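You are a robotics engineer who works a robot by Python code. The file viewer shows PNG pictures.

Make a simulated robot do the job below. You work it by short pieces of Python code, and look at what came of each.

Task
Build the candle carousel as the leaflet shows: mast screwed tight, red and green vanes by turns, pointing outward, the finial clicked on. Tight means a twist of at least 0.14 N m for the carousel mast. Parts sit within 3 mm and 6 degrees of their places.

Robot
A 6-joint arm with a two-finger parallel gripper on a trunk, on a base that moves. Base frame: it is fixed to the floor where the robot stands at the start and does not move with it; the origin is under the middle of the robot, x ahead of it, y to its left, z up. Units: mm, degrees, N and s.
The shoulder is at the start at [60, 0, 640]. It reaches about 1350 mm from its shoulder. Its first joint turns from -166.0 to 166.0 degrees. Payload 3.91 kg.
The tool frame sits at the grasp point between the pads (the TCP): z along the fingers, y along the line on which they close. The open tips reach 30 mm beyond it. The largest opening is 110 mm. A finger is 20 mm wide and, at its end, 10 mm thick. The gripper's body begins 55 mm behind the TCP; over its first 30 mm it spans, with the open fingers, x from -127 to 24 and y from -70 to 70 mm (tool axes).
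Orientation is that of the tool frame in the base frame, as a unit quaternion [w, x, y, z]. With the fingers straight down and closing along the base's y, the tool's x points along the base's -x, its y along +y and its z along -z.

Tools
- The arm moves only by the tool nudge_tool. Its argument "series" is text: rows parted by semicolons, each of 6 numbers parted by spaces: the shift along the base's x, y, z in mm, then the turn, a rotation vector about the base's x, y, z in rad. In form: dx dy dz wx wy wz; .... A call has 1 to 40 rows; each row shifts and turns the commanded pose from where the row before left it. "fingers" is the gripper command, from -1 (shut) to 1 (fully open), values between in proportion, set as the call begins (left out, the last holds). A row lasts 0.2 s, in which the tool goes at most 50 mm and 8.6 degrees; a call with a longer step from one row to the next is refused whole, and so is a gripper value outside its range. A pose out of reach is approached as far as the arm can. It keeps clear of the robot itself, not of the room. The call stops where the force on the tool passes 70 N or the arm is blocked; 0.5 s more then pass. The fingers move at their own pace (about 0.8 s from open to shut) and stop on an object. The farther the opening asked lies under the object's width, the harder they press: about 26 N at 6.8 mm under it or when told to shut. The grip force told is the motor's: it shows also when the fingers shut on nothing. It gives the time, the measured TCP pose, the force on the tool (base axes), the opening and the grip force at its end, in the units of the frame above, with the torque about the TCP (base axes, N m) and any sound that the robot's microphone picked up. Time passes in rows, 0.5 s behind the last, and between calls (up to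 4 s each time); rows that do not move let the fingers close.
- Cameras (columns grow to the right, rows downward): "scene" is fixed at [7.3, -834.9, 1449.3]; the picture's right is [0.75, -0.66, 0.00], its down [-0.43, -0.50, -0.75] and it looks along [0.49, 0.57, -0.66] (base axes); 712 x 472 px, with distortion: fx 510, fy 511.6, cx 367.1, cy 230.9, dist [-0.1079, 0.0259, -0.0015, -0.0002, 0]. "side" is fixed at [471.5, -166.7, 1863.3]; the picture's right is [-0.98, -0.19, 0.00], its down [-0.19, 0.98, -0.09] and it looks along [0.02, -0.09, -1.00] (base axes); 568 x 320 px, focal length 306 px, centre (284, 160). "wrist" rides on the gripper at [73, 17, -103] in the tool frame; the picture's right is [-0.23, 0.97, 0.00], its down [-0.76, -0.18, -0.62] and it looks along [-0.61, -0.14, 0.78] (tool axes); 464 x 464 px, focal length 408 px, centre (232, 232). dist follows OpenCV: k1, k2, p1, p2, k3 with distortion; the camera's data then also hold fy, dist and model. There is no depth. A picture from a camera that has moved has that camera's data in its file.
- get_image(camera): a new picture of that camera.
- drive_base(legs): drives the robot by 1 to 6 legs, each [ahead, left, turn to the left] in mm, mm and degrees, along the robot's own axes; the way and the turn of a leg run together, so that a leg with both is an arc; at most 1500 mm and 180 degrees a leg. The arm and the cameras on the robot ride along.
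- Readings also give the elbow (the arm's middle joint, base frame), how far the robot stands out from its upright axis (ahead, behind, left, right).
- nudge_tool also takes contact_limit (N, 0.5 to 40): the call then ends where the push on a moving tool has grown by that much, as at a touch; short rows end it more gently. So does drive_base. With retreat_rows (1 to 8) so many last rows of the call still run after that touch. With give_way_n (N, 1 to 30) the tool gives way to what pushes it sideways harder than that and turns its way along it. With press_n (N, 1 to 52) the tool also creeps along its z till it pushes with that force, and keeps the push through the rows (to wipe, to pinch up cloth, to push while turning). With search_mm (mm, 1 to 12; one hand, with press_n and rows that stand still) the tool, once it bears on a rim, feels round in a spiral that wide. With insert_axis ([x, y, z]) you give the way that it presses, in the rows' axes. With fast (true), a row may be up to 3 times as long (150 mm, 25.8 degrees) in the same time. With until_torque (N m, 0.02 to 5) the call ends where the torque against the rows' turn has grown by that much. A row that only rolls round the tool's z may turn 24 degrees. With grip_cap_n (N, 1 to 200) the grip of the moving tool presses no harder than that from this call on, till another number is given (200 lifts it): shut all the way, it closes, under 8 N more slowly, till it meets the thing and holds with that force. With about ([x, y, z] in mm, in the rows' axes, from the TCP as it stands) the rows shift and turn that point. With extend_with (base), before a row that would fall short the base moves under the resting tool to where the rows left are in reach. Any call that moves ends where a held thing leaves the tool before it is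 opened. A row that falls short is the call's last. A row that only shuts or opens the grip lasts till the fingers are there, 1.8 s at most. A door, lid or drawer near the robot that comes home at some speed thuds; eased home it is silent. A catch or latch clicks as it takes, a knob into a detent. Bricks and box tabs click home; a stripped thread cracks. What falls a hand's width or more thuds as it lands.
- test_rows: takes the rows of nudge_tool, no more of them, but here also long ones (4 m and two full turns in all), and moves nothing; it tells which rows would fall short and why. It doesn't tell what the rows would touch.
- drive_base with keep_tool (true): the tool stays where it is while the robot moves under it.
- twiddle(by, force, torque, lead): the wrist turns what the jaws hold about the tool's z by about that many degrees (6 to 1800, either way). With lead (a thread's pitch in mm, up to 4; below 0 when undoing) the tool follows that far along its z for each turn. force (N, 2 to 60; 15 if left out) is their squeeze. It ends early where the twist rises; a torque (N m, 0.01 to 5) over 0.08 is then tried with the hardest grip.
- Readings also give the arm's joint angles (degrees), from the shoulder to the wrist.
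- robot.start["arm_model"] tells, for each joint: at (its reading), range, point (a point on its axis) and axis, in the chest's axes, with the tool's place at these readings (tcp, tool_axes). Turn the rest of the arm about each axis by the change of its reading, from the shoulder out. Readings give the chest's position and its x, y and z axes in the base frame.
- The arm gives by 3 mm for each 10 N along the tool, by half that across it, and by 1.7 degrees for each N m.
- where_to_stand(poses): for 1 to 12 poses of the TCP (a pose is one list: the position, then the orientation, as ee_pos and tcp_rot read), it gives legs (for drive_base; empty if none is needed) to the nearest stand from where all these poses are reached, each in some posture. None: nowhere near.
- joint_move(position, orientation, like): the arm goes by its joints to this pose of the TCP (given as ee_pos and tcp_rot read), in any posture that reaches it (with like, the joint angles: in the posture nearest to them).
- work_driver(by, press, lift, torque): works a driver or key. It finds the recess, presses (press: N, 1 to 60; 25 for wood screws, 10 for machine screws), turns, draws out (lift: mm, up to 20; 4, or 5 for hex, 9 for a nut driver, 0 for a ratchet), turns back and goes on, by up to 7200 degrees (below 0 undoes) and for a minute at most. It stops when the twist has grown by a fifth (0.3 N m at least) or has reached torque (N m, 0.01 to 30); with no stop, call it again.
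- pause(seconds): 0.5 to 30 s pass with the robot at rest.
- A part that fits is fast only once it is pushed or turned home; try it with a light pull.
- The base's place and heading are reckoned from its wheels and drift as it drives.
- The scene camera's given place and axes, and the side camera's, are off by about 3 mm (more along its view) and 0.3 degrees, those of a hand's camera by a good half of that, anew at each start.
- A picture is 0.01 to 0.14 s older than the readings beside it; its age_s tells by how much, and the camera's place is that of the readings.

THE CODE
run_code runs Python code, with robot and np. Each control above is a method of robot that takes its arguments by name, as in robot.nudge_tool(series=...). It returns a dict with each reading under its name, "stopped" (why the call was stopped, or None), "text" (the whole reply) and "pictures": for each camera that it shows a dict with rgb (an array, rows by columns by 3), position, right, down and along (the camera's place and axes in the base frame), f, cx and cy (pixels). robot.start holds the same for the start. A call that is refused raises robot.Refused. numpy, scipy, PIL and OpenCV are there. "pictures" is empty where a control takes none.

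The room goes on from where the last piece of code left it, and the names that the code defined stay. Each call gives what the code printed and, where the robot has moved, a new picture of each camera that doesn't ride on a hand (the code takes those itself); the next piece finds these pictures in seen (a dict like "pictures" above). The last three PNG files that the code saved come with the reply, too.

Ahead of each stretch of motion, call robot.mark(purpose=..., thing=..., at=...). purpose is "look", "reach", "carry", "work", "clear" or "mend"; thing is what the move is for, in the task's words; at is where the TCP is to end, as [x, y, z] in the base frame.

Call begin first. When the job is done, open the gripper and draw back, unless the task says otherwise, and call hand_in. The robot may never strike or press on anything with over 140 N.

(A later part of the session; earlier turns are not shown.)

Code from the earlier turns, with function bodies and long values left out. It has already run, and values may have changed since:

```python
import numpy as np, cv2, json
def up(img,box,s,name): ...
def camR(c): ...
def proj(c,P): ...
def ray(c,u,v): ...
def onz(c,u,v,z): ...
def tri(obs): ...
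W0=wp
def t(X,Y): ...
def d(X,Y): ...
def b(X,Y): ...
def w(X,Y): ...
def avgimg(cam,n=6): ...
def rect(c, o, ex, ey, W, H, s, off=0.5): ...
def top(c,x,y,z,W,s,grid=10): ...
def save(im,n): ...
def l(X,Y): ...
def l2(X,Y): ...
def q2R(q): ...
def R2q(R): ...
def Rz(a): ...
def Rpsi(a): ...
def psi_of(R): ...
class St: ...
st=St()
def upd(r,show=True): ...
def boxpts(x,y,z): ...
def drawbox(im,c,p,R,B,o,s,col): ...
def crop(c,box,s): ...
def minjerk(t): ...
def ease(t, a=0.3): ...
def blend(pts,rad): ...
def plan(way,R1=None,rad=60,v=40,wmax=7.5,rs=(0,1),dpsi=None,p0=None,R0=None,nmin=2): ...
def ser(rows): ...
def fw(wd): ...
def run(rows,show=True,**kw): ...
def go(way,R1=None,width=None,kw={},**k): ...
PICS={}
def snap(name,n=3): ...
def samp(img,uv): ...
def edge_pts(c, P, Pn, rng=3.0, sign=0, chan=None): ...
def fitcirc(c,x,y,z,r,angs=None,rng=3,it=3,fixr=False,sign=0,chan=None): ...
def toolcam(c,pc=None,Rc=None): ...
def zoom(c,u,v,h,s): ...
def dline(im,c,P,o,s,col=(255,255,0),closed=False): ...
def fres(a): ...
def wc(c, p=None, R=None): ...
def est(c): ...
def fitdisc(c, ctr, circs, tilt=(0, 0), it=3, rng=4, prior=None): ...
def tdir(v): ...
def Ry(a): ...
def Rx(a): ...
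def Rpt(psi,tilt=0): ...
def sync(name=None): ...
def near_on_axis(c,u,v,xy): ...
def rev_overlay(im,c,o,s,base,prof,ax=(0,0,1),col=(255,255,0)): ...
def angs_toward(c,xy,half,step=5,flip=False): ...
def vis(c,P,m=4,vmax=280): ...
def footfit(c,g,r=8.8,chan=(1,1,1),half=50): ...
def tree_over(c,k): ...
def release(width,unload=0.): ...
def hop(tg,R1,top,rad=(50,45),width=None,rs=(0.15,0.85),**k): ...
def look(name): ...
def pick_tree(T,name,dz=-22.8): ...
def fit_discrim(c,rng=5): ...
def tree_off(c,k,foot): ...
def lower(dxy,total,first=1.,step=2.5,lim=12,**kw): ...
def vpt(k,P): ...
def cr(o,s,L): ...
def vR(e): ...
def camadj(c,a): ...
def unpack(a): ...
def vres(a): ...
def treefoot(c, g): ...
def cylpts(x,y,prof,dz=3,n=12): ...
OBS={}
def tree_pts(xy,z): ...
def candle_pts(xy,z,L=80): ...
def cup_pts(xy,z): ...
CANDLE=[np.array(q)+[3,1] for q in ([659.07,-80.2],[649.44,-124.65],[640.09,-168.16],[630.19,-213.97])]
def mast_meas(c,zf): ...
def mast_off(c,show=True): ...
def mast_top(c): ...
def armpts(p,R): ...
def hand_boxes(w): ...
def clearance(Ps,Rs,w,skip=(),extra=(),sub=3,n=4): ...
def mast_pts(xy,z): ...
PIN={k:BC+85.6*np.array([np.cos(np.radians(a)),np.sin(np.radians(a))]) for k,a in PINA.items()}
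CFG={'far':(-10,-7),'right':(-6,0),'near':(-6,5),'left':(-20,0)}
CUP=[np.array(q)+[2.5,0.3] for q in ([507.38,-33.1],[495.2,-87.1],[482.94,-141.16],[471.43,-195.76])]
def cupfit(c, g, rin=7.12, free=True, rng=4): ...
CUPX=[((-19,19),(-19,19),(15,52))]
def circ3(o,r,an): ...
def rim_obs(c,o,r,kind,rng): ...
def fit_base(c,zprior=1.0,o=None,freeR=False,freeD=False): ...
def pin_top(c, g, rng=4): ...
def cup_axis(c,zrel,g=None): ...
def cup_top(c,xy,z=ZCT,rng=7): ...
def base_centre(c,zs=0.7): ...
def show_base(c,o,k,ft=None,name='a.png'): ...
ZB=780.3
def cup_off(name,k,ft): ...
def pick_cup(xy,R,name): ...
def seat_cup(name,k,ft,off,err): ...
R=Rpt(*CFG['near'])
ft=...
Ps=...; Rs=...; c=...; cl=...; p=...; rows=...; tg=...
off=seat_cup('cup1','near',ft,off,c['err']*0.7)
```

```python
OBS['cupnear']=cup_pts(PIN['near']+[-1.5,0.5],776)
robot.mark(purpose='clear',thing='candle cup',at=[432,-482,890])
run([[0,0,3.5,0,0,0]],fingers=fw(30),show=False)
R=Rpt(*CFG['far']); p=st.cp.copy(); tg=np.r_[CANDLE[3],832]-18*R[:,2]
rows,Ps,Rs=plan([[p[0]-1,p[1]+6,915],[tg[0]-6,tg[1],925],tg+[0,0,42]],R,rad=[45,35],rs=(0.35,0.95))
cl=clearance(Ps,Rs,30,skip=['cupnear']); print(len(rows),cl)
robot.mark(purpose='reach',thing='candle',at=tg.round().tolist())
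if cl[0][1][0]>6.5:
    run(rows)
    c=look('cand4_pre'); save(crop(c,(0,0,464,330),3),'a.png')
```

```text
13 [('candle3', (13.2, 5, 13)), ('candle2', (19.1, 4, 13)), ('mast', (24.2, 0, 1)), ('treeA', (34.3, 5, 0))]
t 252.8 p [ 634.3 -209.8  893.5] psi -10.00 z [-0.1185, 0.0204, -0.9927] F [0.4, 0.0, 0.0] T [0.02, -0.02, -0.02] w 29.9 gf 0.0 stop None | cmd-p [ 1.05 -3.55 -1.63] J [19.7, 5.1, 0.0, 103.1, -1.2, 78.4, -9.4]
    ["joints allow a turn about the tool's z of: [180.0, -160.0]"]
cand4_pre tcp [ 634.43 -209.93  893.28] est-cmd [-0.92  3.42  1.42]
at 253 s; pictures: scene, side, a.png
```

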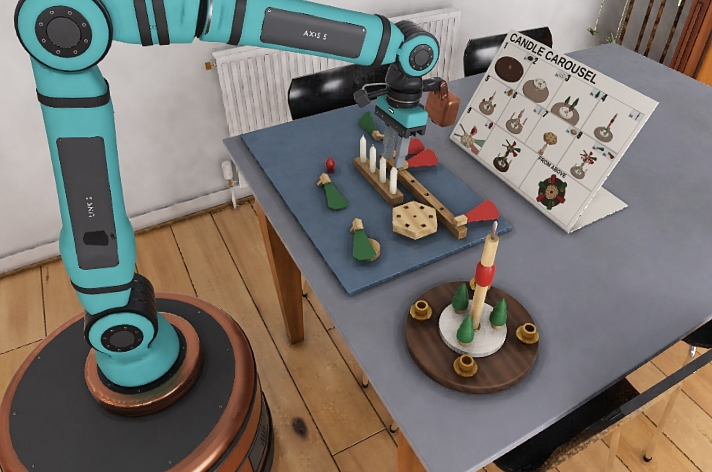

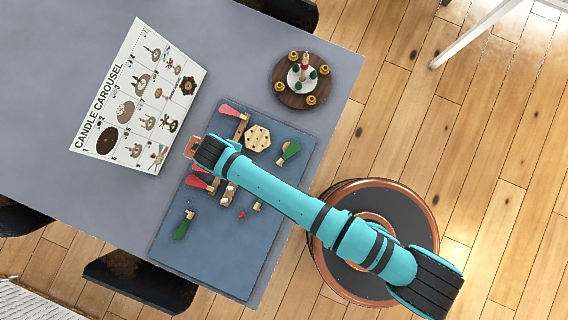

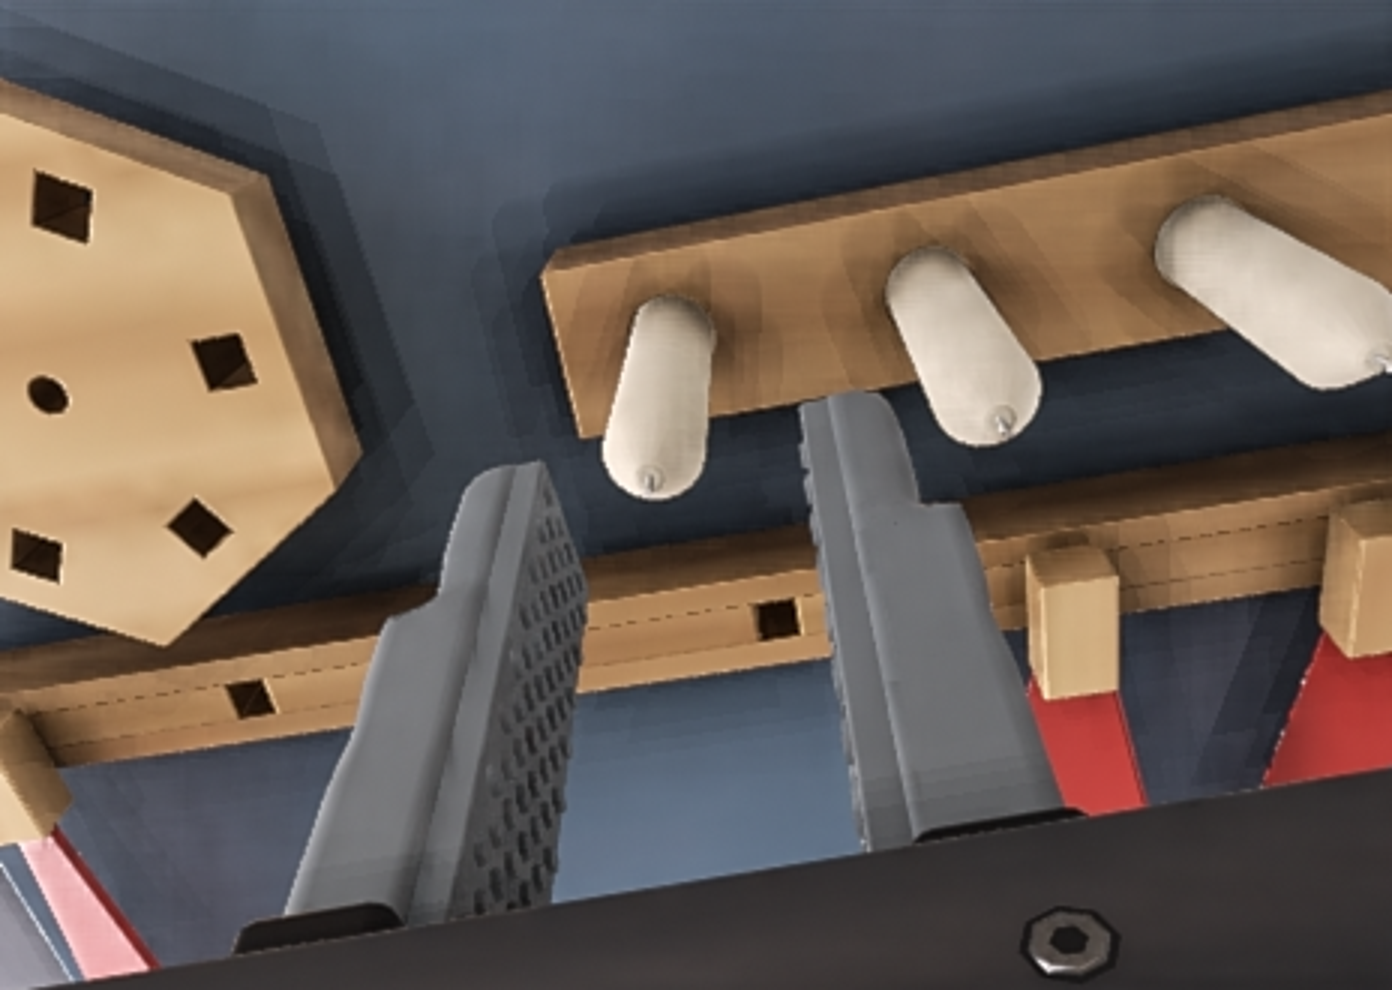

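```python
c1=wc(PICS['tree3_pre']); c2=wc(PICS['tree1_pre']); w0=wc(W0)
print(tri([(c,543/3,278/3),(c1,711/3,647/3),(c2,68/3,838/3)]),tri([(c,580/3,438/3),(c1,739/3,753/3)]))
for (U,V),(U2,V2),(U3,V3) in (((673,338),(654,450),(652,481)),((930,290),(988,395),(1001,418))):
    for z in (788,790):
        g=onz(c,U/3,V/3,z); print('base',fitcirc(c,*g,6.7,angs=angs_toward(c,g,85),rng=3,chan=(-.5,0,1),sign=-1)[:2])
    for z in (842,846,850):
        g=onz(c,U2/3,V2/3,z); print('  sh',fitcirc(c,*g,6.7,angs=angs_toward(c,g,85,flip=True),rng=3,sign=-1)[:2])
    print([onz(c,U3/3,V3/3,z) for z in (852,856)])
```

```text
(array([ 611.34, -230.61,  787.27]), [[0.4, -0.9], [-0.5, 1.2], [0.2, -0.6]]) (array([ 639.99, -237.45,  786.71]), [[0.6, -0.2], [-0.5, 0.2]])
base (array([ 629.34, -214.23,  788.  ,    7.38]), np.float64(0.11))
base (array([ 628.86, -213.93,  790.  ,    7.31]), np.float64(0.1))
  sh (array([ 629.81, -214.83,  842.  ,    7.11]), np.float64(0.03))
  sh (array([ 628.53, -214.  ,  846.  ,    6.93]), np.float64(0.03))
  sh (array([ 627.25, -213.18,  850.  ,    6.76]), np.float64(0.03))
[array([ 630.22, -214.68,  852.  ]), array([ 628.85, -213.81,  856.  ])]
base (array([ 639.02, -170.71,  788.  ,    7.38]), np.float64(0.07))
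base (array([ 638.46, -170.82,  790.  ,    7.31]), np.float64(0.07))
  sh (array([ 639.61, -170.63,  842.  ,    7.11]), np.float64(0.04))
  sh (array([ 638.08, -170.91,  846.  ,    6.93]), np.float64(0.04))
  sh (array([ 636.56, -171.18,  850.  ,    6.75]), np.float64(0.03))
[array([ 639.35, -170.52,  852.  ]), array([ 637.73, -170.82,  856.  ])]
at 253 s; pictures: none, as the robot has not moved
```

```python
ZSH=843.3
def cand_top(c,xy,z=ZSH,rng=7):
    g=np.r_[xy[:2],z]
    a=fitcirc(c,*g,7.04,angs=np.r_[angs_toward(c,g,92,flip=True)[:12],angs_toward(c,g,92,flip=True)[-12:]],rng=rng,sign=-1,fixr=True)
    return a[0][:3],a[1]
def cand_base(c,xy,rng=5):
    g=np.r_[xy[:2],787.]
    a=fitcirc(c,*g,7.3,angs=angs_toward(c,g,85),rng=rng,chan=(-.5,0,1),sign=-1,fixr=True); return a[0][:3],a[1]
CANDLE[3]=np.array([629.6,-214.6]); CANDLE[2]=np.array([639.2,-170.7]); dC=CANDLE[2]-CANDLE[3]; CANDLE[1]=CANDLE[2]+dC; CANDLE[0]=CANDLE[2]+2*dC
for i,q in enumerate(CANDLE): OBS['candle%d'%i]=candle_pts(q,780)
des=np.r_[CANDLE[3],828]-18*R[:,2]
go([des+[0,0,22]-0.3*c['err'],des-0.3*c['err']],v=18,rad=15)
c=look('cand4_at'); G=c['p']+18*c['R'][:,2]
print(cand_top(c,G),cand_base(c,G),G)
im=zoom(c,230,170,110,4); rev_overlay(im,c,np.array([120,60]),4,cand_base(c,G)[0],[(0,7.3),(56.3,7.04)]); save(im,'a.png')
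```

```text
t 254.3 p [ 631.7 -214.   846.4] psi -10.00 z [-0.1185, 0.0204, -0.9927] F [0.6, 0.5, -0.7] T [0.01, 0.0, 0.02] w 29.9 gf 0.0 stop None | cmd-p [ 0.34 -2.01 -0.96] J [20.2, 6.2, 0.0, 106.9, -1.3, 73.5, -9.7]
    ["joints allow a turn about the tool's z of: [180.0, -160.0]"]
cand4_at tcp [ 631.73 -214.39  846.08] est-cmd [-0.3   1.62  0.64]
(array([ 628.85, -214.47,  843.3 ]), np.float64(0.06)) (array([ 629.42, -214.56,  787.  ]), np.float64(0.1)) [ 629.61 -214.02  828.21]
at 254 s; pictures: scene, side, a.png
```

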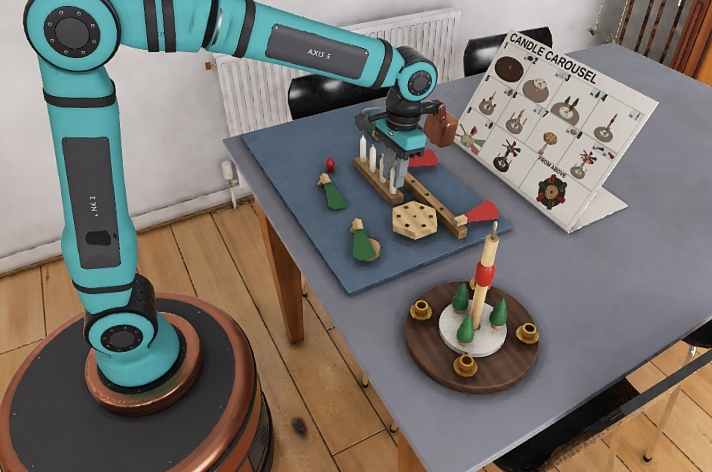

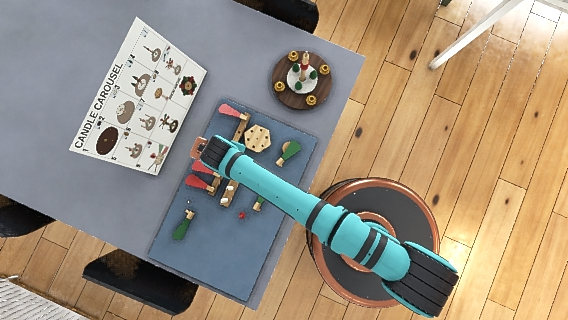

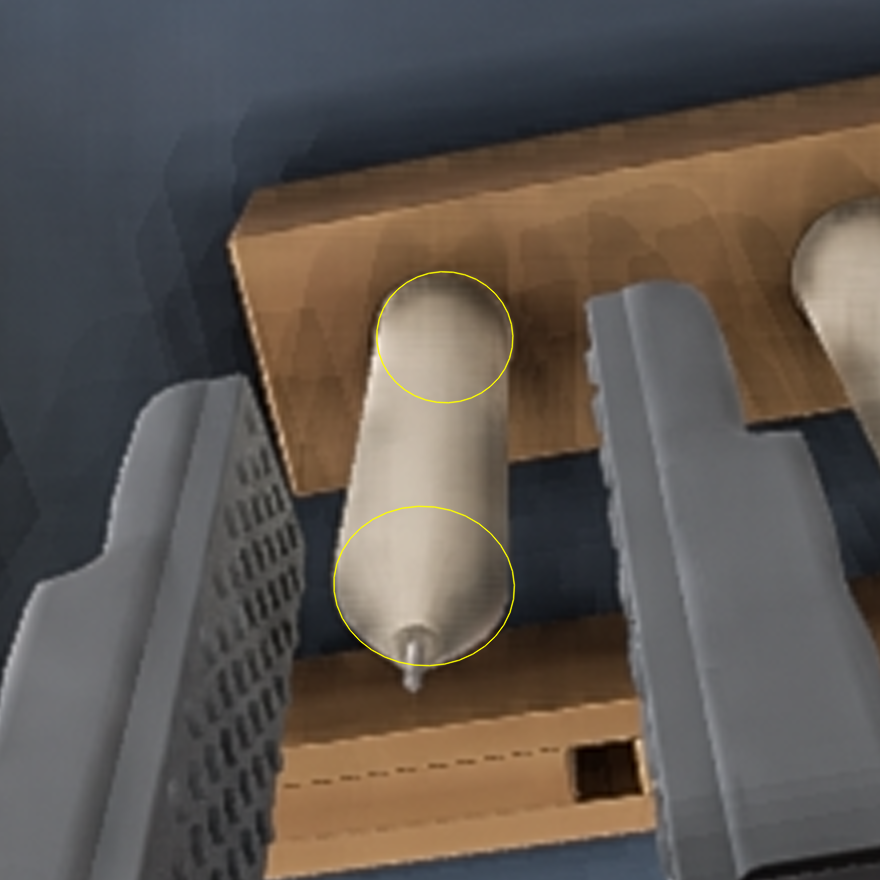

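```python
run([[0]*6],fingers=-1)
cg=look('cand4_g')
robot.mark(purpose='carry',thing='candle',at=[528,-635,870])
run([[0,0,z,0,0,0] for z in (3,7,10,12,10)])
c=look('cand4_l')
save(np.hstack([zoom(cg,230,150,80,4),zoom(c,230,150,80,4)]),'a.png')
```

```text
t 254.8 p [ 631.8 -214.2  846.1] psi -10.00 z [-0.1185, 0.0204, -0.9927] F [-0.2, -0.3, 0.6] T [-0.01, -0.01, 0.0] w 12.8 gf 26.0 stop None | cmd-p [ 0.24 -1.81 -0.66] J [20.2, 6.2, 0.0, 106.9, -1.3, 73.6, -9.7]
    ['mean force: [-0.09, -0.71, 0.24]', "joints allow a turn about the tool's z of: [180.0, -160.0]"]
cand4_g tcp [ 631.79 -214.62  845.8 ] est-cmd [-0.24  1.39  0.36]
t 256.4 p [ 632.4 -214.9  888.3] psi -10.00 z [-0.1185, 0.0204, -0.9927] F [-1.1, -0.2, 0.1] T [0.0, -0.01, 0.0] w 12.8 gf 25.6 stop None | cmd-p [-0.36 -1.11 -0.86] J [20.1, 5.2, 0.0, 103.6, -1.2, 77.9, -9.7]
    ["joints allow a turn about the tool's z of: [180.0, -160.0]"]
cand4_l tcp [ 632.27 -214.68  888.69] est-cmd [0.24 1.33 1.25]
at 256 s; pictures: scene, side, a.png
```

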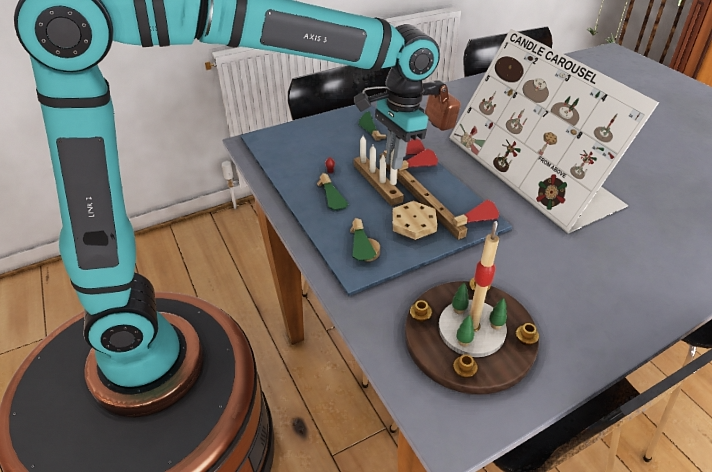

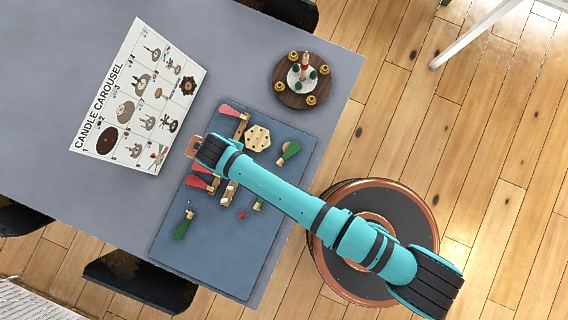

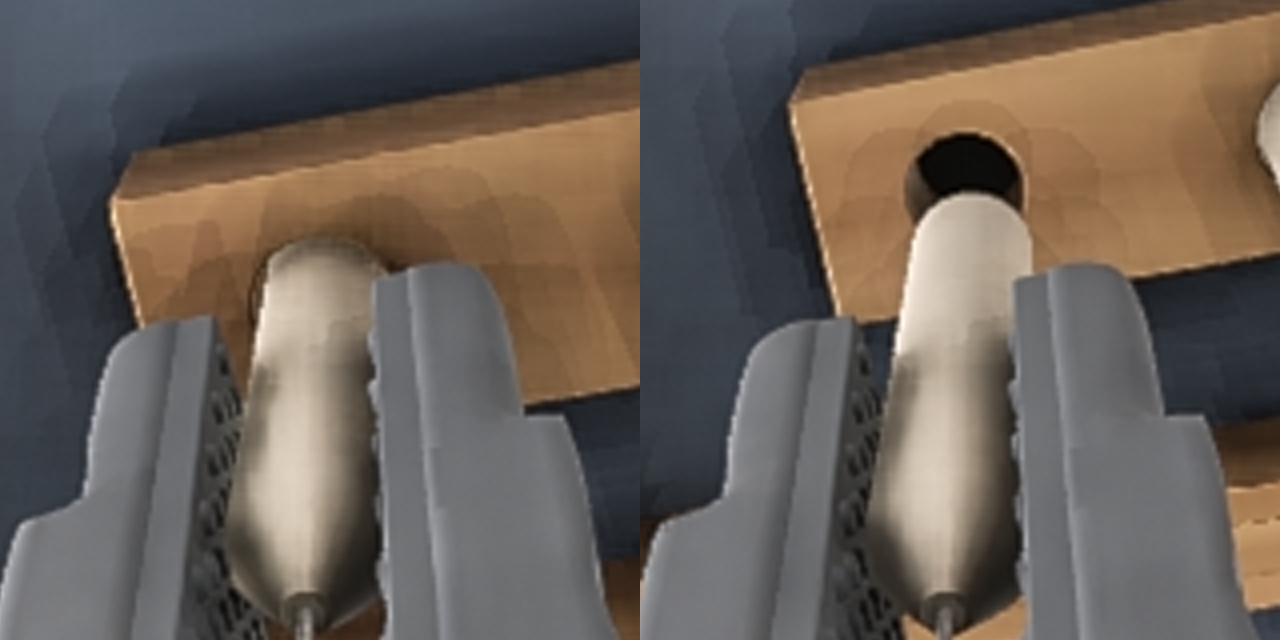

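```python
def cand_foot(c,zrel,xy=None,r=6.8):
    g=c['p']+np.r_[(18*c['R'][:,2])[:2] if xy is None else xy,zrel]
    a=fitcirc(c,*g,r,angs=angs_toward(c,g,80),rng=4,sign=-1,fixr=True); return a[0][:3]-c['p'],a[1]
g=cg['p']+np.r_[(18*cg['R'][:,2])[:2],787-cg['p'][2]]
print('axis at rack',fitcirc(cg,*g,6.8,angs=angs_toward(cg,g,80),rng=3,sign=-1,fixr=True)[0][:3]-cg['p'])
for zr in (-72,-74,-76.2,-78): print(cand_foot(c,zr))
g=c['p']+cand_foot(c,-76.2)[0]; print(fitcirc(c,*g,6.8,angs=angs_toward(c,g,85),rng=3,sign=-1)[:2])
ft=cand_foot(c,-76.2)[0]
del OBS['candle3']
CANX=lambda ft,R:[(((ft@R)[0]-8,(ft@R)[0]+8),(-7,7),(50,(ft@R)[2])),((-10,10),(-7,7),(0,50))]
CUPW={'far':np.array([527.5,-635.8]),'left':np.array([407.4,-607.7]),'right':np.array([554.3,-514.6]),'near':np.array([432.6,-488.2])}
ZCB=811.5
tg=np.r_[CUPW['far'],ZCB+22]-ft; p=st.cp.copy()
rows,Ps,Rs=plan([[p[0],p[1]-5,935],[625,-440,935],[622,-645,935],[tg[0]+3,tg[1]-8,935],tg],R,rad=[35,100,55,20],v=36)
cl=clearance(Ps,Rs,14,extra=CANX(ft,R)); print(len(rows),cl)
if cl[0][1][0]>7:
    run(rows); c=look('cand4_o'); save(crop(c,(0,0,464,330),3),'a.png')
```

```text
axis at rack [ -2.51   0.22 -58.8 ]
(array([ -2.95,   0.67, -72.  ]), np.float64(0.03))
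(array([ -2.45,   0.41, -74.  ]), np.float64(0.04))
(array([ -1.9 ,   0.12, -76.2 ]), np.float64(0.05))
(array([ -1.44,  -0.13, -78.  ]), np.float64(0.07))
(array([ 630.58, -214.67,  812.49,    6.99]), np.float64(0.03))
18 [('cupfar', (19.0, 10, 18)), ('candle2', (23.9, 4, 0)), ('mast', (26.6, 8, 18)), ('treeC', (34.2, 10, 18))]
t 260.5 p [ 530.2 -635.1  911.9] psi -10.00 z [-0.1185, 0.0204, -0.9927] F [0.0, -0.5, -0.4] T [0.0, -0.02, -0.01] w 12.7 gf 26.3 stop None | cmd-p [-0.8  -0.82 -2.2 ] J [52.4, 21.2, 0.0, 79.7, -4.6, 84.0, -41.6]
    ["joints allow a turn about the tool's z of: [210.0, -130.0]"]
cand4_o tcp [ 529.53 -635.3   910.98] est-cmd [0.13 0.62 1.28]
at 260 s; pictures: scene, side, a.png
```

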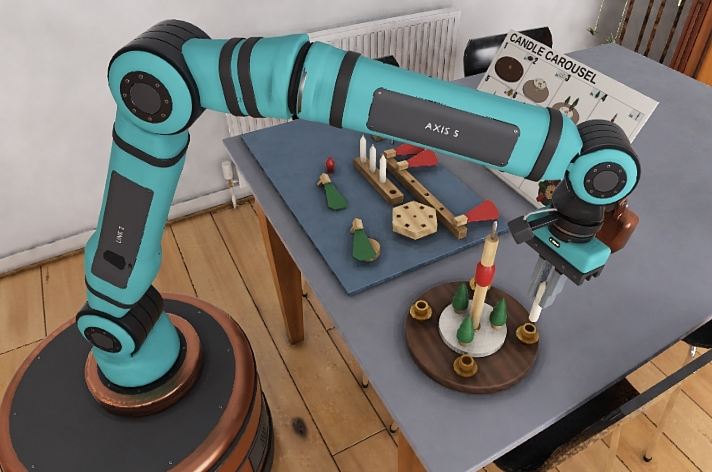

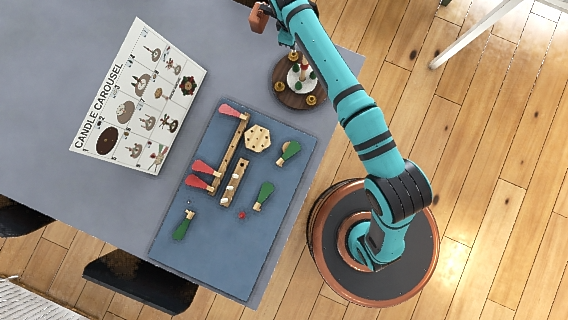

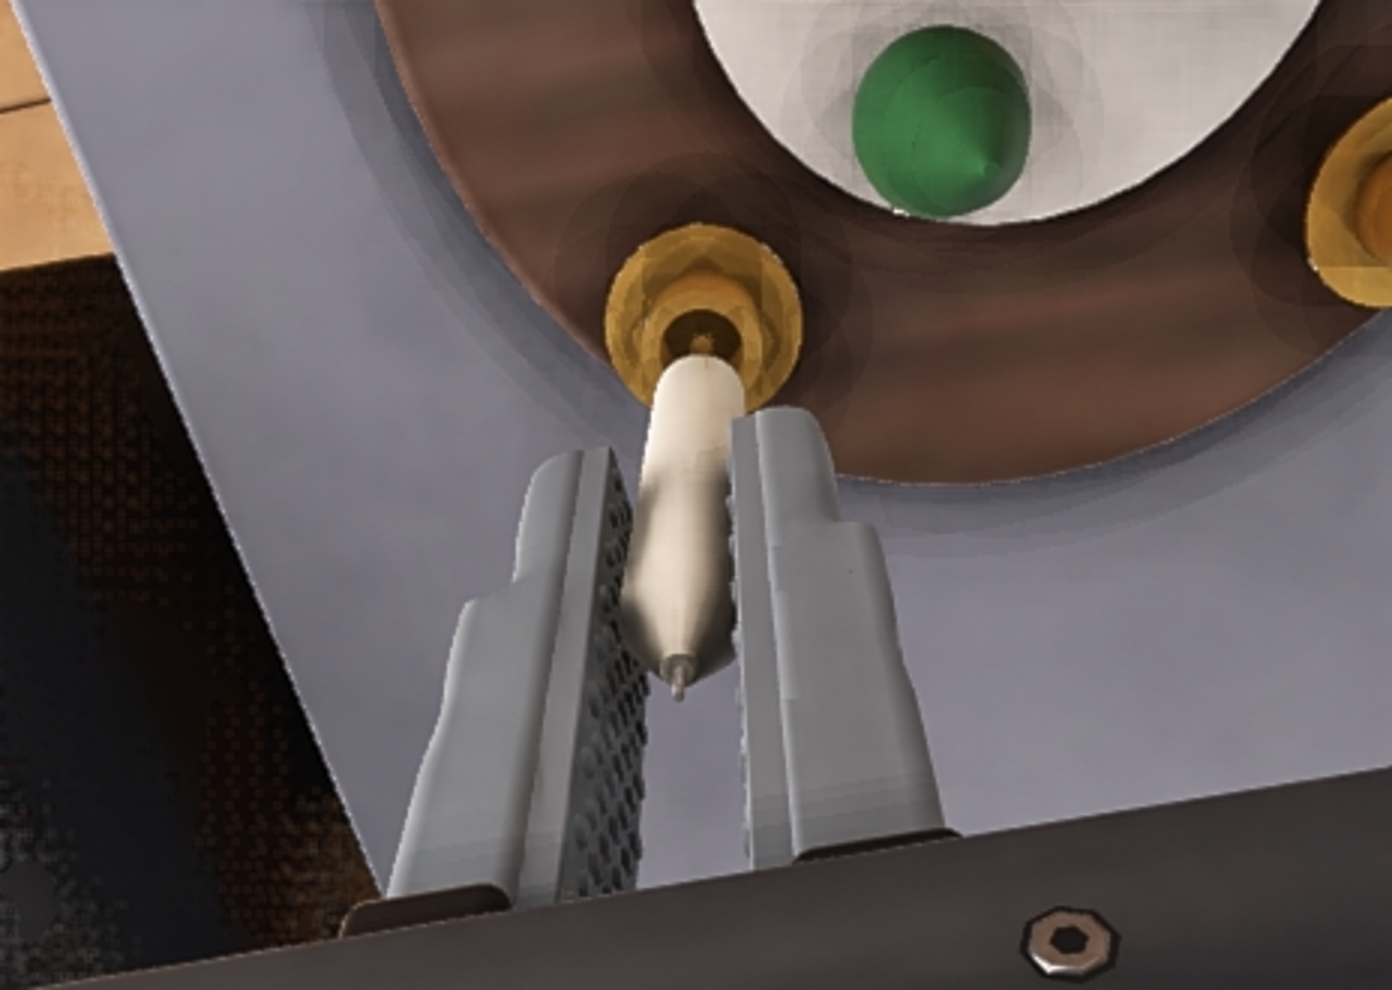

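```python
def sock(c,xy,z=ZCB):
    g=np.r_[xy[:2],z]
    d_=fitcirc(c,*(g-[0,0,14.7]),17.65,angs=angs_toward(c,g,115),rng=7,sign=-1,chan=(1,.5,-1),fixr=True)
    g=d_[0][:3]+[0,0,14.7]
    d2=fitcirc(c,*(g-[0,0,14.7]),17.65,angs=angs_toward(c,g,115),rng=2.5,sign=-1)
    a=fitcirc(c,*g,7.12,angs=angs_toward(c,g,60),rng=2,sign=1,fixr=True)
    return a[0][:3],a[1],g,d2[0]
def cand_off(name,k,zr=-74.3,direct=True):
    c=look(name); s_=sock(c,CUPW[k]); f,res=cand_foot(c,zr)
    print('socket',s_,'foot',f,res)
    tgt=s_[0] if direct else np.r_[s_[3][:2],ZCB]
    off=tgt-(c['p']+f-[0,0,1.9]); print('off',off)
    u,v=proj(c,tgt)[0]; im=zoom(c,u,v,40,7); oo=np.array([u-40,v-40]); rev_overlay(im,c,oo,7,tgt,[(0,7.12),(-14.7,17.65)]); rev_overlay(im,c,oo,7,c['p']+f,[(0,6.8)],col=(255,0,0)); save(im,'a.png')
    return c,off
c,off=cand_off('cand4_o','far')
d_=off[:2]+0.5*c['err'][:2]; dz=off[2]+4
run([np.r_[d_,dz*0.3,0,0,0],[0,0,dz*0.45,0,0,0],[0,0,dz*0.25,0,0,0]],show=False)
c,off=cand_off('cand4_n','far',direct=False)
```

```text
cand4_o tcp [ 529.53 -635.3   910.98] est-cmd [0.13 0.62 1.28]
socket (array([ 527.02, -635.18,  811.5 ]), np.float64(0.03), array([ 526.83, -635.04,  811.5 ]), array([ 527.07, -635.19,  796.8 ,   17.89])) foot [ -2.37   0.43 -74.3 ] 0.04
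off [ -0.14  -0.31 -23.28]
cand4_n tcp [ 530.14 -635.29  889.92] est-cmd [ 0.81  0.63 -0.5 ]
socket (array([ 527.83, -635.03,  811.5 ]), np.float64(0.05), array([ 527.77, -635.1 ,  811.5 ]), array([ 527.81, -635.13,  796.8 ,   17.66])) foot [ -2.36   0.47 -74.3 ] 0.04
off [ 0.03 -0.31 -2.22]
at 261 s; pictures: scene, side, a.png
```

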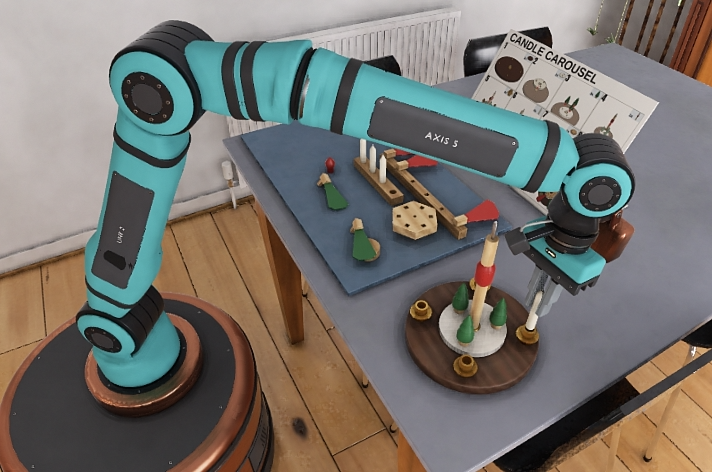

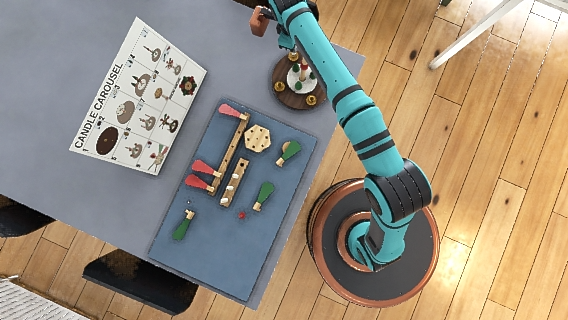

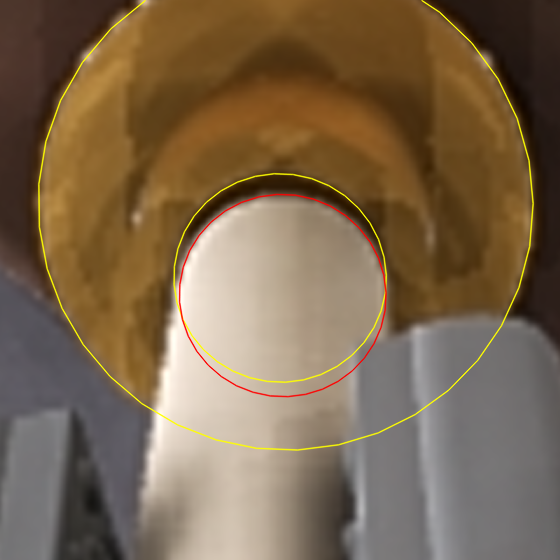

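```python
z0=c['p'][2]
r=lower([0.1,-0.2],21,first=0.5,step=2.3,lim=9)
c=look('cand4_d'); print('sunk',z0-c['p'][2]+off[2])
save(zoom(c,232,150,90,4),'a.png')
```

```text
t 263.8 p [ 528.9 -635.2  873.6] psi -10.00 z [-0.1185, 0.0204, -0.9927] F [-0.3, -0.1, 6.9] T [-0.03, 0.08, 0.0] w 12.7 gf 25.9 stop None | cmd-p [ 0.53 -0.91 -4.18] J [52.4, 21.7, 0.0, 82.9, -4.7, 80.2, -41.3]
    ["joints allow a turn about the tool's z of: [210.0, -130.0]"]
cand4_d tcp [ 528.59 -634.96  872.98] est-cmd [-0.84  1.16  3.56]
sunk 14.719113984450246
at 264 s; pictures: scene, side, a.png
```

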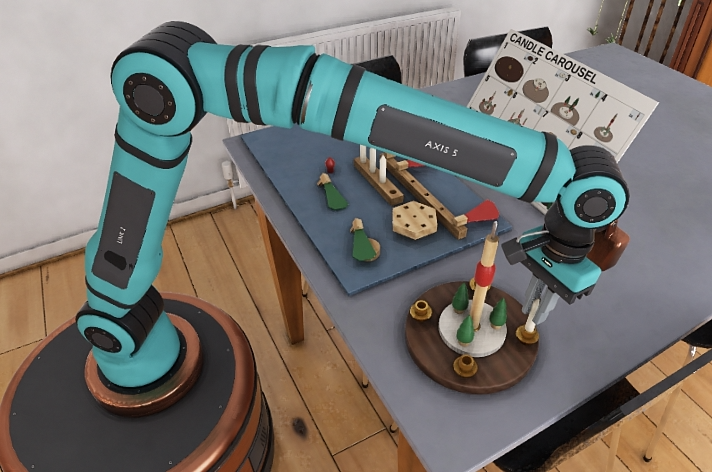

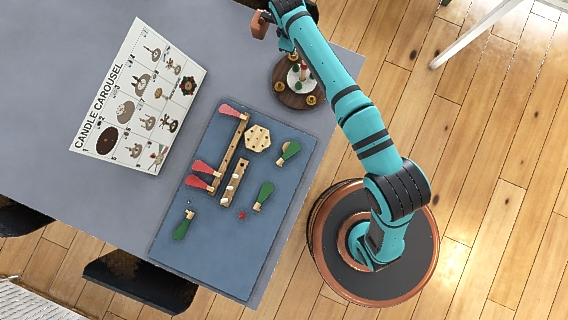

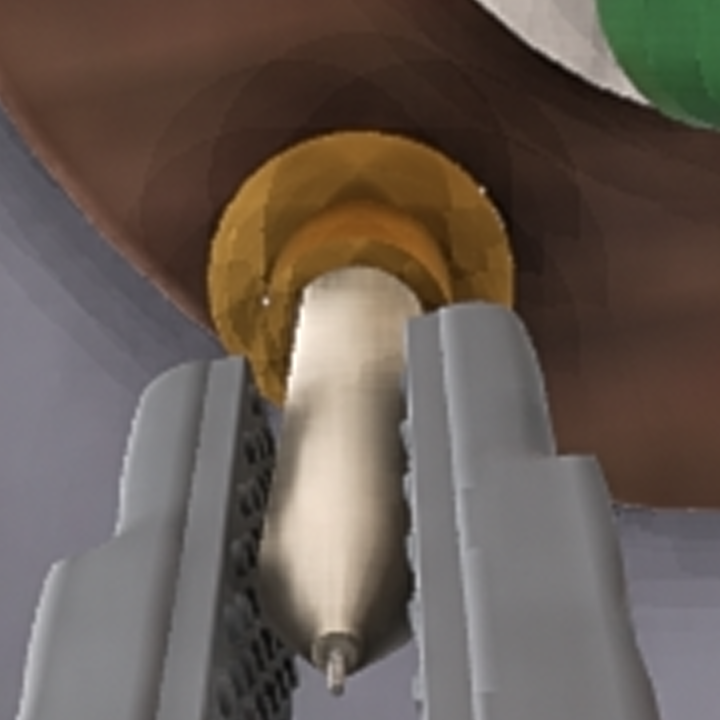

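```python
def pick_candle(i,R,name):
    c=look(name+'_pre'); g,res=cand_base(c,CANDLE[i],rng=6); print('candle',g,res)
    if res>0.25 or np.linalg.norm(g[:2]-CANDLE[i])>4: return None
    des=np.r_[g[:2],828]-18*R[:,2]
    go([des-0.35*c['err']*[1,1,0.5]],v=15)
    c=look(name+'_at'); g,res=cand_base(c,g); off=g-(c['p']+18*c['R'][:,2]); lat=off@c['R'][:,1]; print('candle',g,res,'off',off,'lat',lat)
    if res>0.25 or abs(lat)>2.5: return None
    if abs(lat)>0.8: run([np.r_[0.8*lat*c['R'][:,1],0,0,0]],show=False)
    run([[0]*6],fingers=-1)
    cg=look(name+'_g'); zr=771.6-(cg['p'][2]+c['p'][2])/2
    g=cg['p']+np.r_[(18*cg['R'][:,2])[:2],787-cg['p'][2]]
    ax=fitcirc(cg,*g,6.8,angs=angs_toward(cg,g,80),rng=5,sign=-1,fixr=True)[0][:3]-cg['p']
    del OBS['candle%d'%i]
    return np.r_[ax[:2],zr] if 12<st.r['width']<14 else None
def cand_foot(c,zrel,xy=None,r=6.8):
    g=c['p']+np.r_[ft[:2] if xy is None else xy,zrel]
    a=fitcirc(c,*g,r,angs=angs_toward(c,g,80),rng=3,sign=-1,fixr=True); return a[0][:3]-c['p'],a[1]
def seat_candle(name,k):
    c,off=cand_off(name+'_o',k,ft[2],direct=False)
    if np.hypot(*off[:2])>6: return
    d_=off[:2]+0.5*c['err'][:2]; dz=off[2]+3.5
    run([np.r_[d_,dz*0.4,0,0,0],[0,0,dz*0.4,0,0,0],[0,0,dz*0.2,0,0,0]],show=False)
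    c,off=cand_off(name+'_n',k,ft[2],direct=False)
    if np.hypot(*off[:2])<1.5:
        z0=c['p'][2]
        lower(off[:2]*0.85+0.15*c['err'][:2],-off[2]+17.5,first=0.3,step=2.3,lim=9)
        c=look(name+'_d'); print('sunk',z0-c['p'][2]+off[2]); save(zoom(c,232,150,90,4),'b.png')
OBS['candfar']=candle_pts(CUPW['far'],797,90)
robot.mark(purpose='clear',thing='candle',at=[535,-642,930])
run([[0,0,3,0,0,0]],fingers=fw(28),show=False)
R=Rpt(*CFG['left']); p=st.cp.copy(); tg=np.r_[CANDLE[2],828]-18*R[:,2]
rows,Ps,Rs=plan([[p[0]+3,p[1]-1,940],[625,-645,940],[630,-440,940],[tg[0],tg[1],935],tg+[0,0,24]],R,rad=[25,55,100,38],rs=(0.45,0.9))
cl=clearance(Ps,Rs,28); print(len(rows),cl); ft=None
if cl[0][1][0]>5:
    robot.mark(purpose='reach',thing='candle',at=tg.round().tolist())
    run(rows); ft=pick_candle(2,R,'cand3'); print(ft)
if ft is not None:
    tg=np.r_[CUPW['left'],ZCB+14]-ft; p=st.cp.copy(); w1=tg+95*R[:,0]
    rows,Ps,Rs=plan([[p[0],p[1],925],[325,-430,925],[w1[0],w1[1],925],[tg[0]-3,tg[1]-3,925],tg],R,rad=[40,100,45,18],v=36)
    cl=clearance(Ps,Rs,14,extra=CANX(ft,R)); print(len(rows),cl)
```

```text
19 [('candfar', (7.4, 4, 2)), ('candle2', (7.6, 4, 19)), ('candle1', (14.1, 4, 19)), ('mast', (20.1, 8, 0))]
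t 268.9 p [ 641.8 -169.2  870.4] psi -19.92 z [0.0043, 0.0013, -1.0] F [-0.8, -0.9, 0.5] T [-0.01, 0.02, -0.03] w 27.7 gf 0.1 stop None | cmd-p [-2.6 -1.5 -0.4] J [16.3, 2.7, 0.0, 108.2, 0.2, 68.7, 3.5]
    ["joints allow a turn about the tool's z of: [160.0, -170.0]"]
cand3_pre tcp [ 641.13 -169.56  870.46] est-cmd [1.93 1.14 0.46]
candle [ 639.6  -171.01  787.  ] 0.16
t 270.1 p [ 640.5 -168.5  846.2] psi -19.92 z [0.0046, 0.0032, -1.0] F [0.1, 0.1, 0.1] T [0.02, 0.01, 0.02] w 27.7 gf 0.2 stop None | cmd-p [-1.57 -2.91 -0.28] J [16.3, 3.2, 0.0, 110.2, 0.2, 66.2, 3.5]
    ["joints allow a turn about the tool's z of: [160.0, -170.0]"]
cand3_at tcp [ 640.49 -168.81  845.74] est-cmd [ 1.56  2.6  -0.18]
candle [ 639.83 -170.72  787.  ] 0.16 off [ -0.72  -1.94 -40.74] lat -2.171277499478763
t 271.4 p [ 640.6 -170.5  846.7] psi -19.92 z [0.0027, 0.0036, -1.0] F [-0.6, 0.5, 1.3] T [0.01, -0.01, -0.01] w 13.0 gf 25.7 stop None | cmd-p [-2.26 -2.54 -0.78] J [16.5, 3.3, 0.0, 110.2, 0.2, 66.2, 3.3]
    ['mean force: [-0.09, -0.4, 0.29]', "joints allow a turn about the tool's z of: [160.0, -170.0]"]
cand3_g tcp [ 639.48 -170.72  845.78] est-cmd [ 1.14  2.33 -0.14]
[  1.27  -1.82 -74.16]
22 [('cupleft', (14.5, 10, 22)), ('mast', (16.8, 1, 18)), ('candle1', (18.6, 6, 0)), ('treeB', (29.2, 10, 22))]
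at 271 s; pictures: scene, side
```

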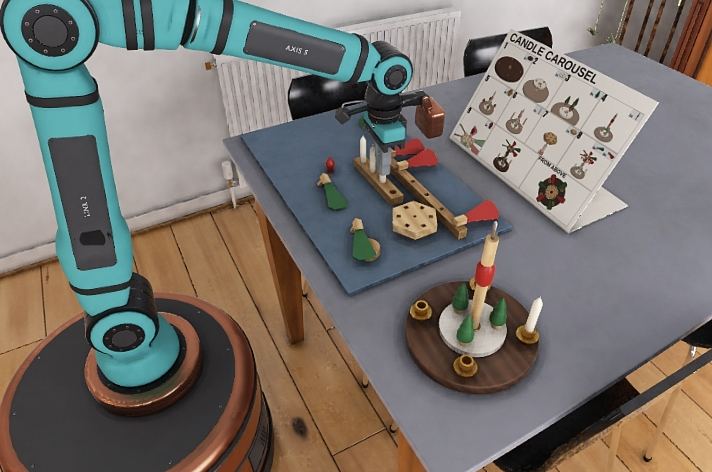

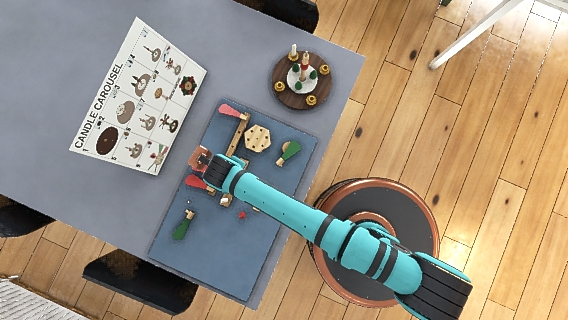

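```python
ft=ft-(ft@R[:,1])*R[:,1]
def cand_foot(c,zrel,xy=None,r=6.8):
    g=c['p']+np.r_[ft[:2] if xy is None else xy,zrel]
    a=fitcirc(c,*g,r,angs=angs_toward(c,g,65),rng=4,sign=-1,fixr=True); return a[0][:3]-c['p'],a[1]
tg=np.r_[CUPW['left'],ZCB+14]-ft; p=st.cp.copy(); w1=tg+95*R[:,0]
rows,Ps,Rs=plan([[p[0],p[1],925],[325,-430,925],[w1[0],w1[1],925],[tg[0]-3,tg[1]-3,925],tg],R,rad=[40,100,45,18],v=36)
robot.mark(purpose='carry',thing='candle',at=(tg-[0,0,27]).round().tolist())
run(rows); seat_candle('cand3','left')
```

```text
t 276.3 p [ 407.5 -606.7  899.3] psi -19.92 z [0.0027, 0.0036, -1.0] F [0.3, -0.6, -0.3] T [-0.01, 0.03, 0.02] w 12.7 gf 25.4 stop None | cmd-p [-1.81 -0.38  0.36] J [60.3, 10.7, 0.0, 95.2, 0.3, 73.9, -40.5]
    ["joints allow a turn about the tool's z of: [210.0, -130.0]"]
cand3_o tcp [ 407.73 -606.01  899.42] est-cmd [ 2.03  1.07 -0.24]
socket (array([ 407.85, -607.26,  811.5 ]), np.float64(0.03), array([ 407.75, -607.2 ,  811.5 ]), array([ 407.87, -607.28,  796.8 ,   17.75])) foot [  0.25   0.31 -74.16] 0.04
off [ -0.11  -1.58 -11.86]
cand3_n tcp [ 406.75 -606.39  891.51] est-cmd [0.14 1.74 0.2 ]
socket (array([ 407.3 , -606.55,  811.5 ]), np.float64(0.05), array([ 407.13, -606.43,  811.5 ]), array([ 407.31, -606.57,  796.8 ,   17.8 ])) foot [  0.24   0.29 -74.16] 0.05
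off [ 0.32 -0.47 -3.95]
t 279.6 p [ 406.9 -607.9  872.8] psi -19.92 z [0.0046, 0.0032, -1.0] F [0.9, 0.0, 2.8] T [0.01, 0.01, 0.04] w 12.7 gf 25.7 stop None | cmd-p [-0.   -0.37 -2.94] J [60.4, 11.4, 0.0, 97.3, 0.3, 71.1, -40.7]
    ["joints allow a turn about the tool's z of: [210.0, -130.0]"]
cand3_d tcp [ 406.74 -608.28  873.34] est-cmd [-0.15 -0.02  3.48]
sunk 14.223583529902953
at 280 s; pictures: scene, side, a.png, b.png
```

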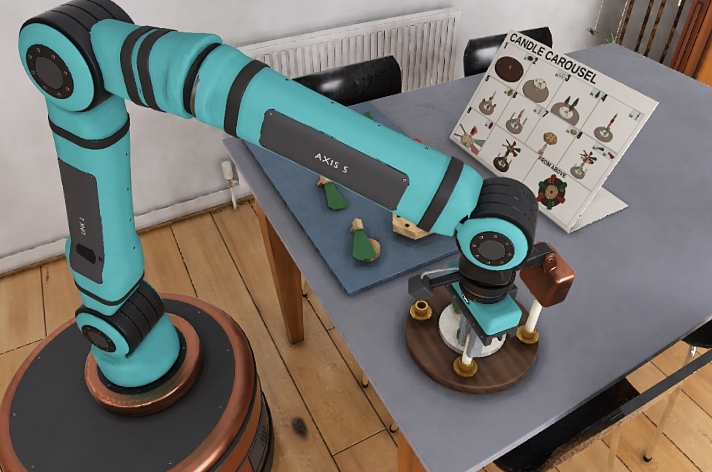

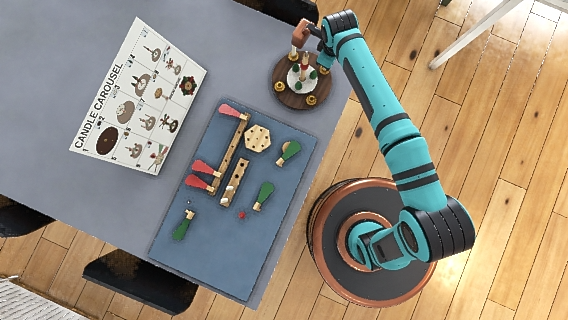

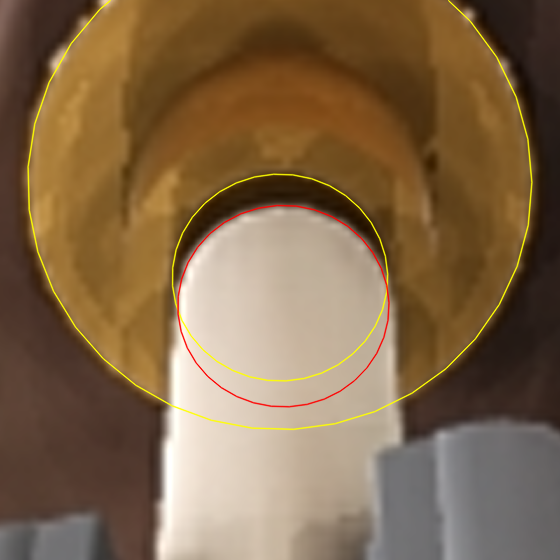

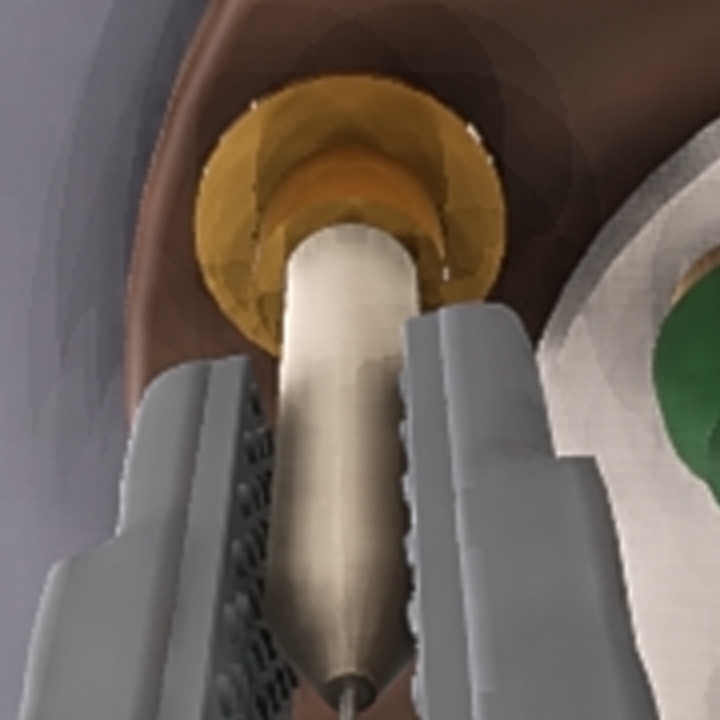

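```python
OBS['candleft']=candle_pts(CUPW['left'],797,90)
robot.mark(purpose='clear',thing='candle',at=[400,-608,930])
run([[0,0,2,0,0,0]],fingers=fw(28),show=False)
f_=-st.cR[:,0]; R=Rpt(*CFG['right']); p=st.cp.copy(); tg=np.r_[CANDLE[1],828]-18*R[:,2]; w1=p-98*f_
rows,Ps,Rs=plan([[p[0]-12*f_[0],p[1]-12*f_[1],925],[w1[0],w1[1],930],[325,-430,930],[tg[0],tg[1],935],tg+[0,0,24]],R,rad=[25,45,100,36],rs=(0.45,0.9))
cl=clearance(Ps,Rs,28); print(len(rows),cl); ft=None
if cl[0][1][0]>5:
    robot.mark(purpose='reach',thing='candle',at=tg.round().tolist())
    run(rows); ft=pick_candle(1,R,'cand2'); print(ft)
if ft is not None:
    ft=ft-(ft@R[:,1])*R[:,1]
    tg=np.r_[CUPW['right'],ZCB+14]-ft; p=st.cp.copy()
    rows,Ps,Rs=plan([[p[0],p[1],935],[tg[0]+4,tg[1]+10,935],tg],R,rad=[48,28],v=38)
    cl=clearance(Ps,Rs,14,extra=CANX(ft,R)); print(len(rows),cl)
    if cl[0][1][0]>7:
        robot.mark(purpose='carry',thing='candle',at=(tg-[0,0,27]).round().tolist())
        run(rows); seat_candle('cand2','right')
```

```text
22 [('candleft', (6.9, 4, 2)), ('candle1', (7.5, 4, 22)), ('candle0', (14.2, 4, 22)), ('mast', (16.5, 0, 0))]
t 285.1 p [ 650.2 -125.1  867. ] psi -5.96 z [0.0019, -0.0021, -1.0] F [-0.3, 0.0, 0.1] T [-0.01, -0.01, 0.01] w 27.6 gf 0.1 stop None | cmd-p [-1.4 -1.7  3. ] J [12.0, 2.6, 0.0, 108.7, 0.0, 68.5, -6.0]
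    ["joints allow a turn about the tool's z of: [170.0, -160.0]"]
cand2_pre tcp [ 649.65 -124.9   867.08] est-cmd [ 0.85  1.9  -2.92]
candle [ 649.31 -126.84  787.  ] 0.16
t 286.3 p [ 649.9 -124.3  846.5] psi -5.96 z [0.0019, -0.0021, -1.0] F [-0.1, 0.3, 0.3] T [0.0, -0.05, 0.01] w 27.6 gf 0.0 stop None | cmd-p [-0.89 -3.2   0.01] J [12.0, 3.1, 0.0, 110.4, 0.0, 66.2, -6.1]
    ["joints allow a turn about the tool's z of: [170.0, -160.0]"]
cand2_at tcp [ 649.1  -124.92  846.16] est-cmd [ 0.09  2.58 -0.35]
candle [ 650.07 -126.56  787.  ] 0.17 off [  0.95  -1.64 -41.16] lat -1.5144061420281447
t 287.6 p [ 649.7 -126.   846.4] psi -5.96 z [-0.0001, -0.002, -1.0] F [-0.1, -0.5, 0.2] T [-0.06, 0.03, 0.02] w 13.0 gf 26.0 stop None | cmd-p [-0.81 -2.7   0.11] J [12.1, 3.2, 0.0, 110.2, 0.0, 66.4, -6.1]
    ['mean force: [-0.15, -0.18, 0.08]', "joints allow a turn about the tool's z of: [170.0, -160.0]"]
cand2_g tcp [ 649.27 -126.01  846.4 ] est-cmd [ 0.38  2.7  -0.11]
[  1.99  -1.16 -74.68]
16 [('cupright', (14.5, 10, 16)), ('candle0', (18.1, 6, 1)), ('mast', (33.6, 0, 16)), ('treeA', (47.0, 10, 16))]
t 291.3 p [ 553.5 -513.   902.2] psi -5.84 z [0.0, 0.0, -1.0] F [0.8, 1.3, -0.2] T [0.01, -0.01, 0.01] w 12.5 gf 26.0 stop None | cmd-p [-1.29 -1.38 -2.02] J [46.2, 11.9, 0.0, 93.5, 0.1, 74.5, -40.3]
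    ["joints allow a turn about the tool's z of: [210.0, -130.0]"]
cand2_o tcp [ 552.55 -512.68  901.34] est-cmd [0.33 1.7  1.16]
socket (array([ 553.99, -514.63,  811.5 ]), np.float64(0.04), array([ 553.85, -514.62,  811.5 ]), array([ 553.98, -514.66,  796.8 ,   17.74])) foot [  0.08   0.14 -74.68] 0.04
off [  1.35  -2.12 -13.26]
cand2_n tcp [ 553.67 -514.01  891.2 ] est-cmd [-0.06  1.64  0.78]
socket (array([ 553.94, -514.75,  811.5 ]), np.float64(0.06), array([ 553.82, -514.78,  811.5 ]), array([ 553.98, -514.83,  796.8 ,   17.78])) foot [  0.09   0.02 -74.68] 0.05
off [ 0.22 -0.85 -3.12]
t 294.7 p [ 553.7 -515.3  873.3] psi -5.96 z [0.0019, -0.0021, -1.0] F [-0.7, 0.3, 7.4] T [0.0, 0.02, -0.01] w 12.5 gf 26.1 stop None | cmd-p [ 0.21 -0.82 -3.5 ] J [46.3, 12.7, 0.0, 95.4, 0.1, 71.7, -40.3]
    ["joints allow a turn about the tool's z of: [210.0, -130.0]"]
cand2_d tcp [ 553.93 -515.11  873.29] est-cmd [0.02 1.02 3.49]
sunk 14.785161889399433
at 295 s; pictures: scene, side, a.png, b.png
```

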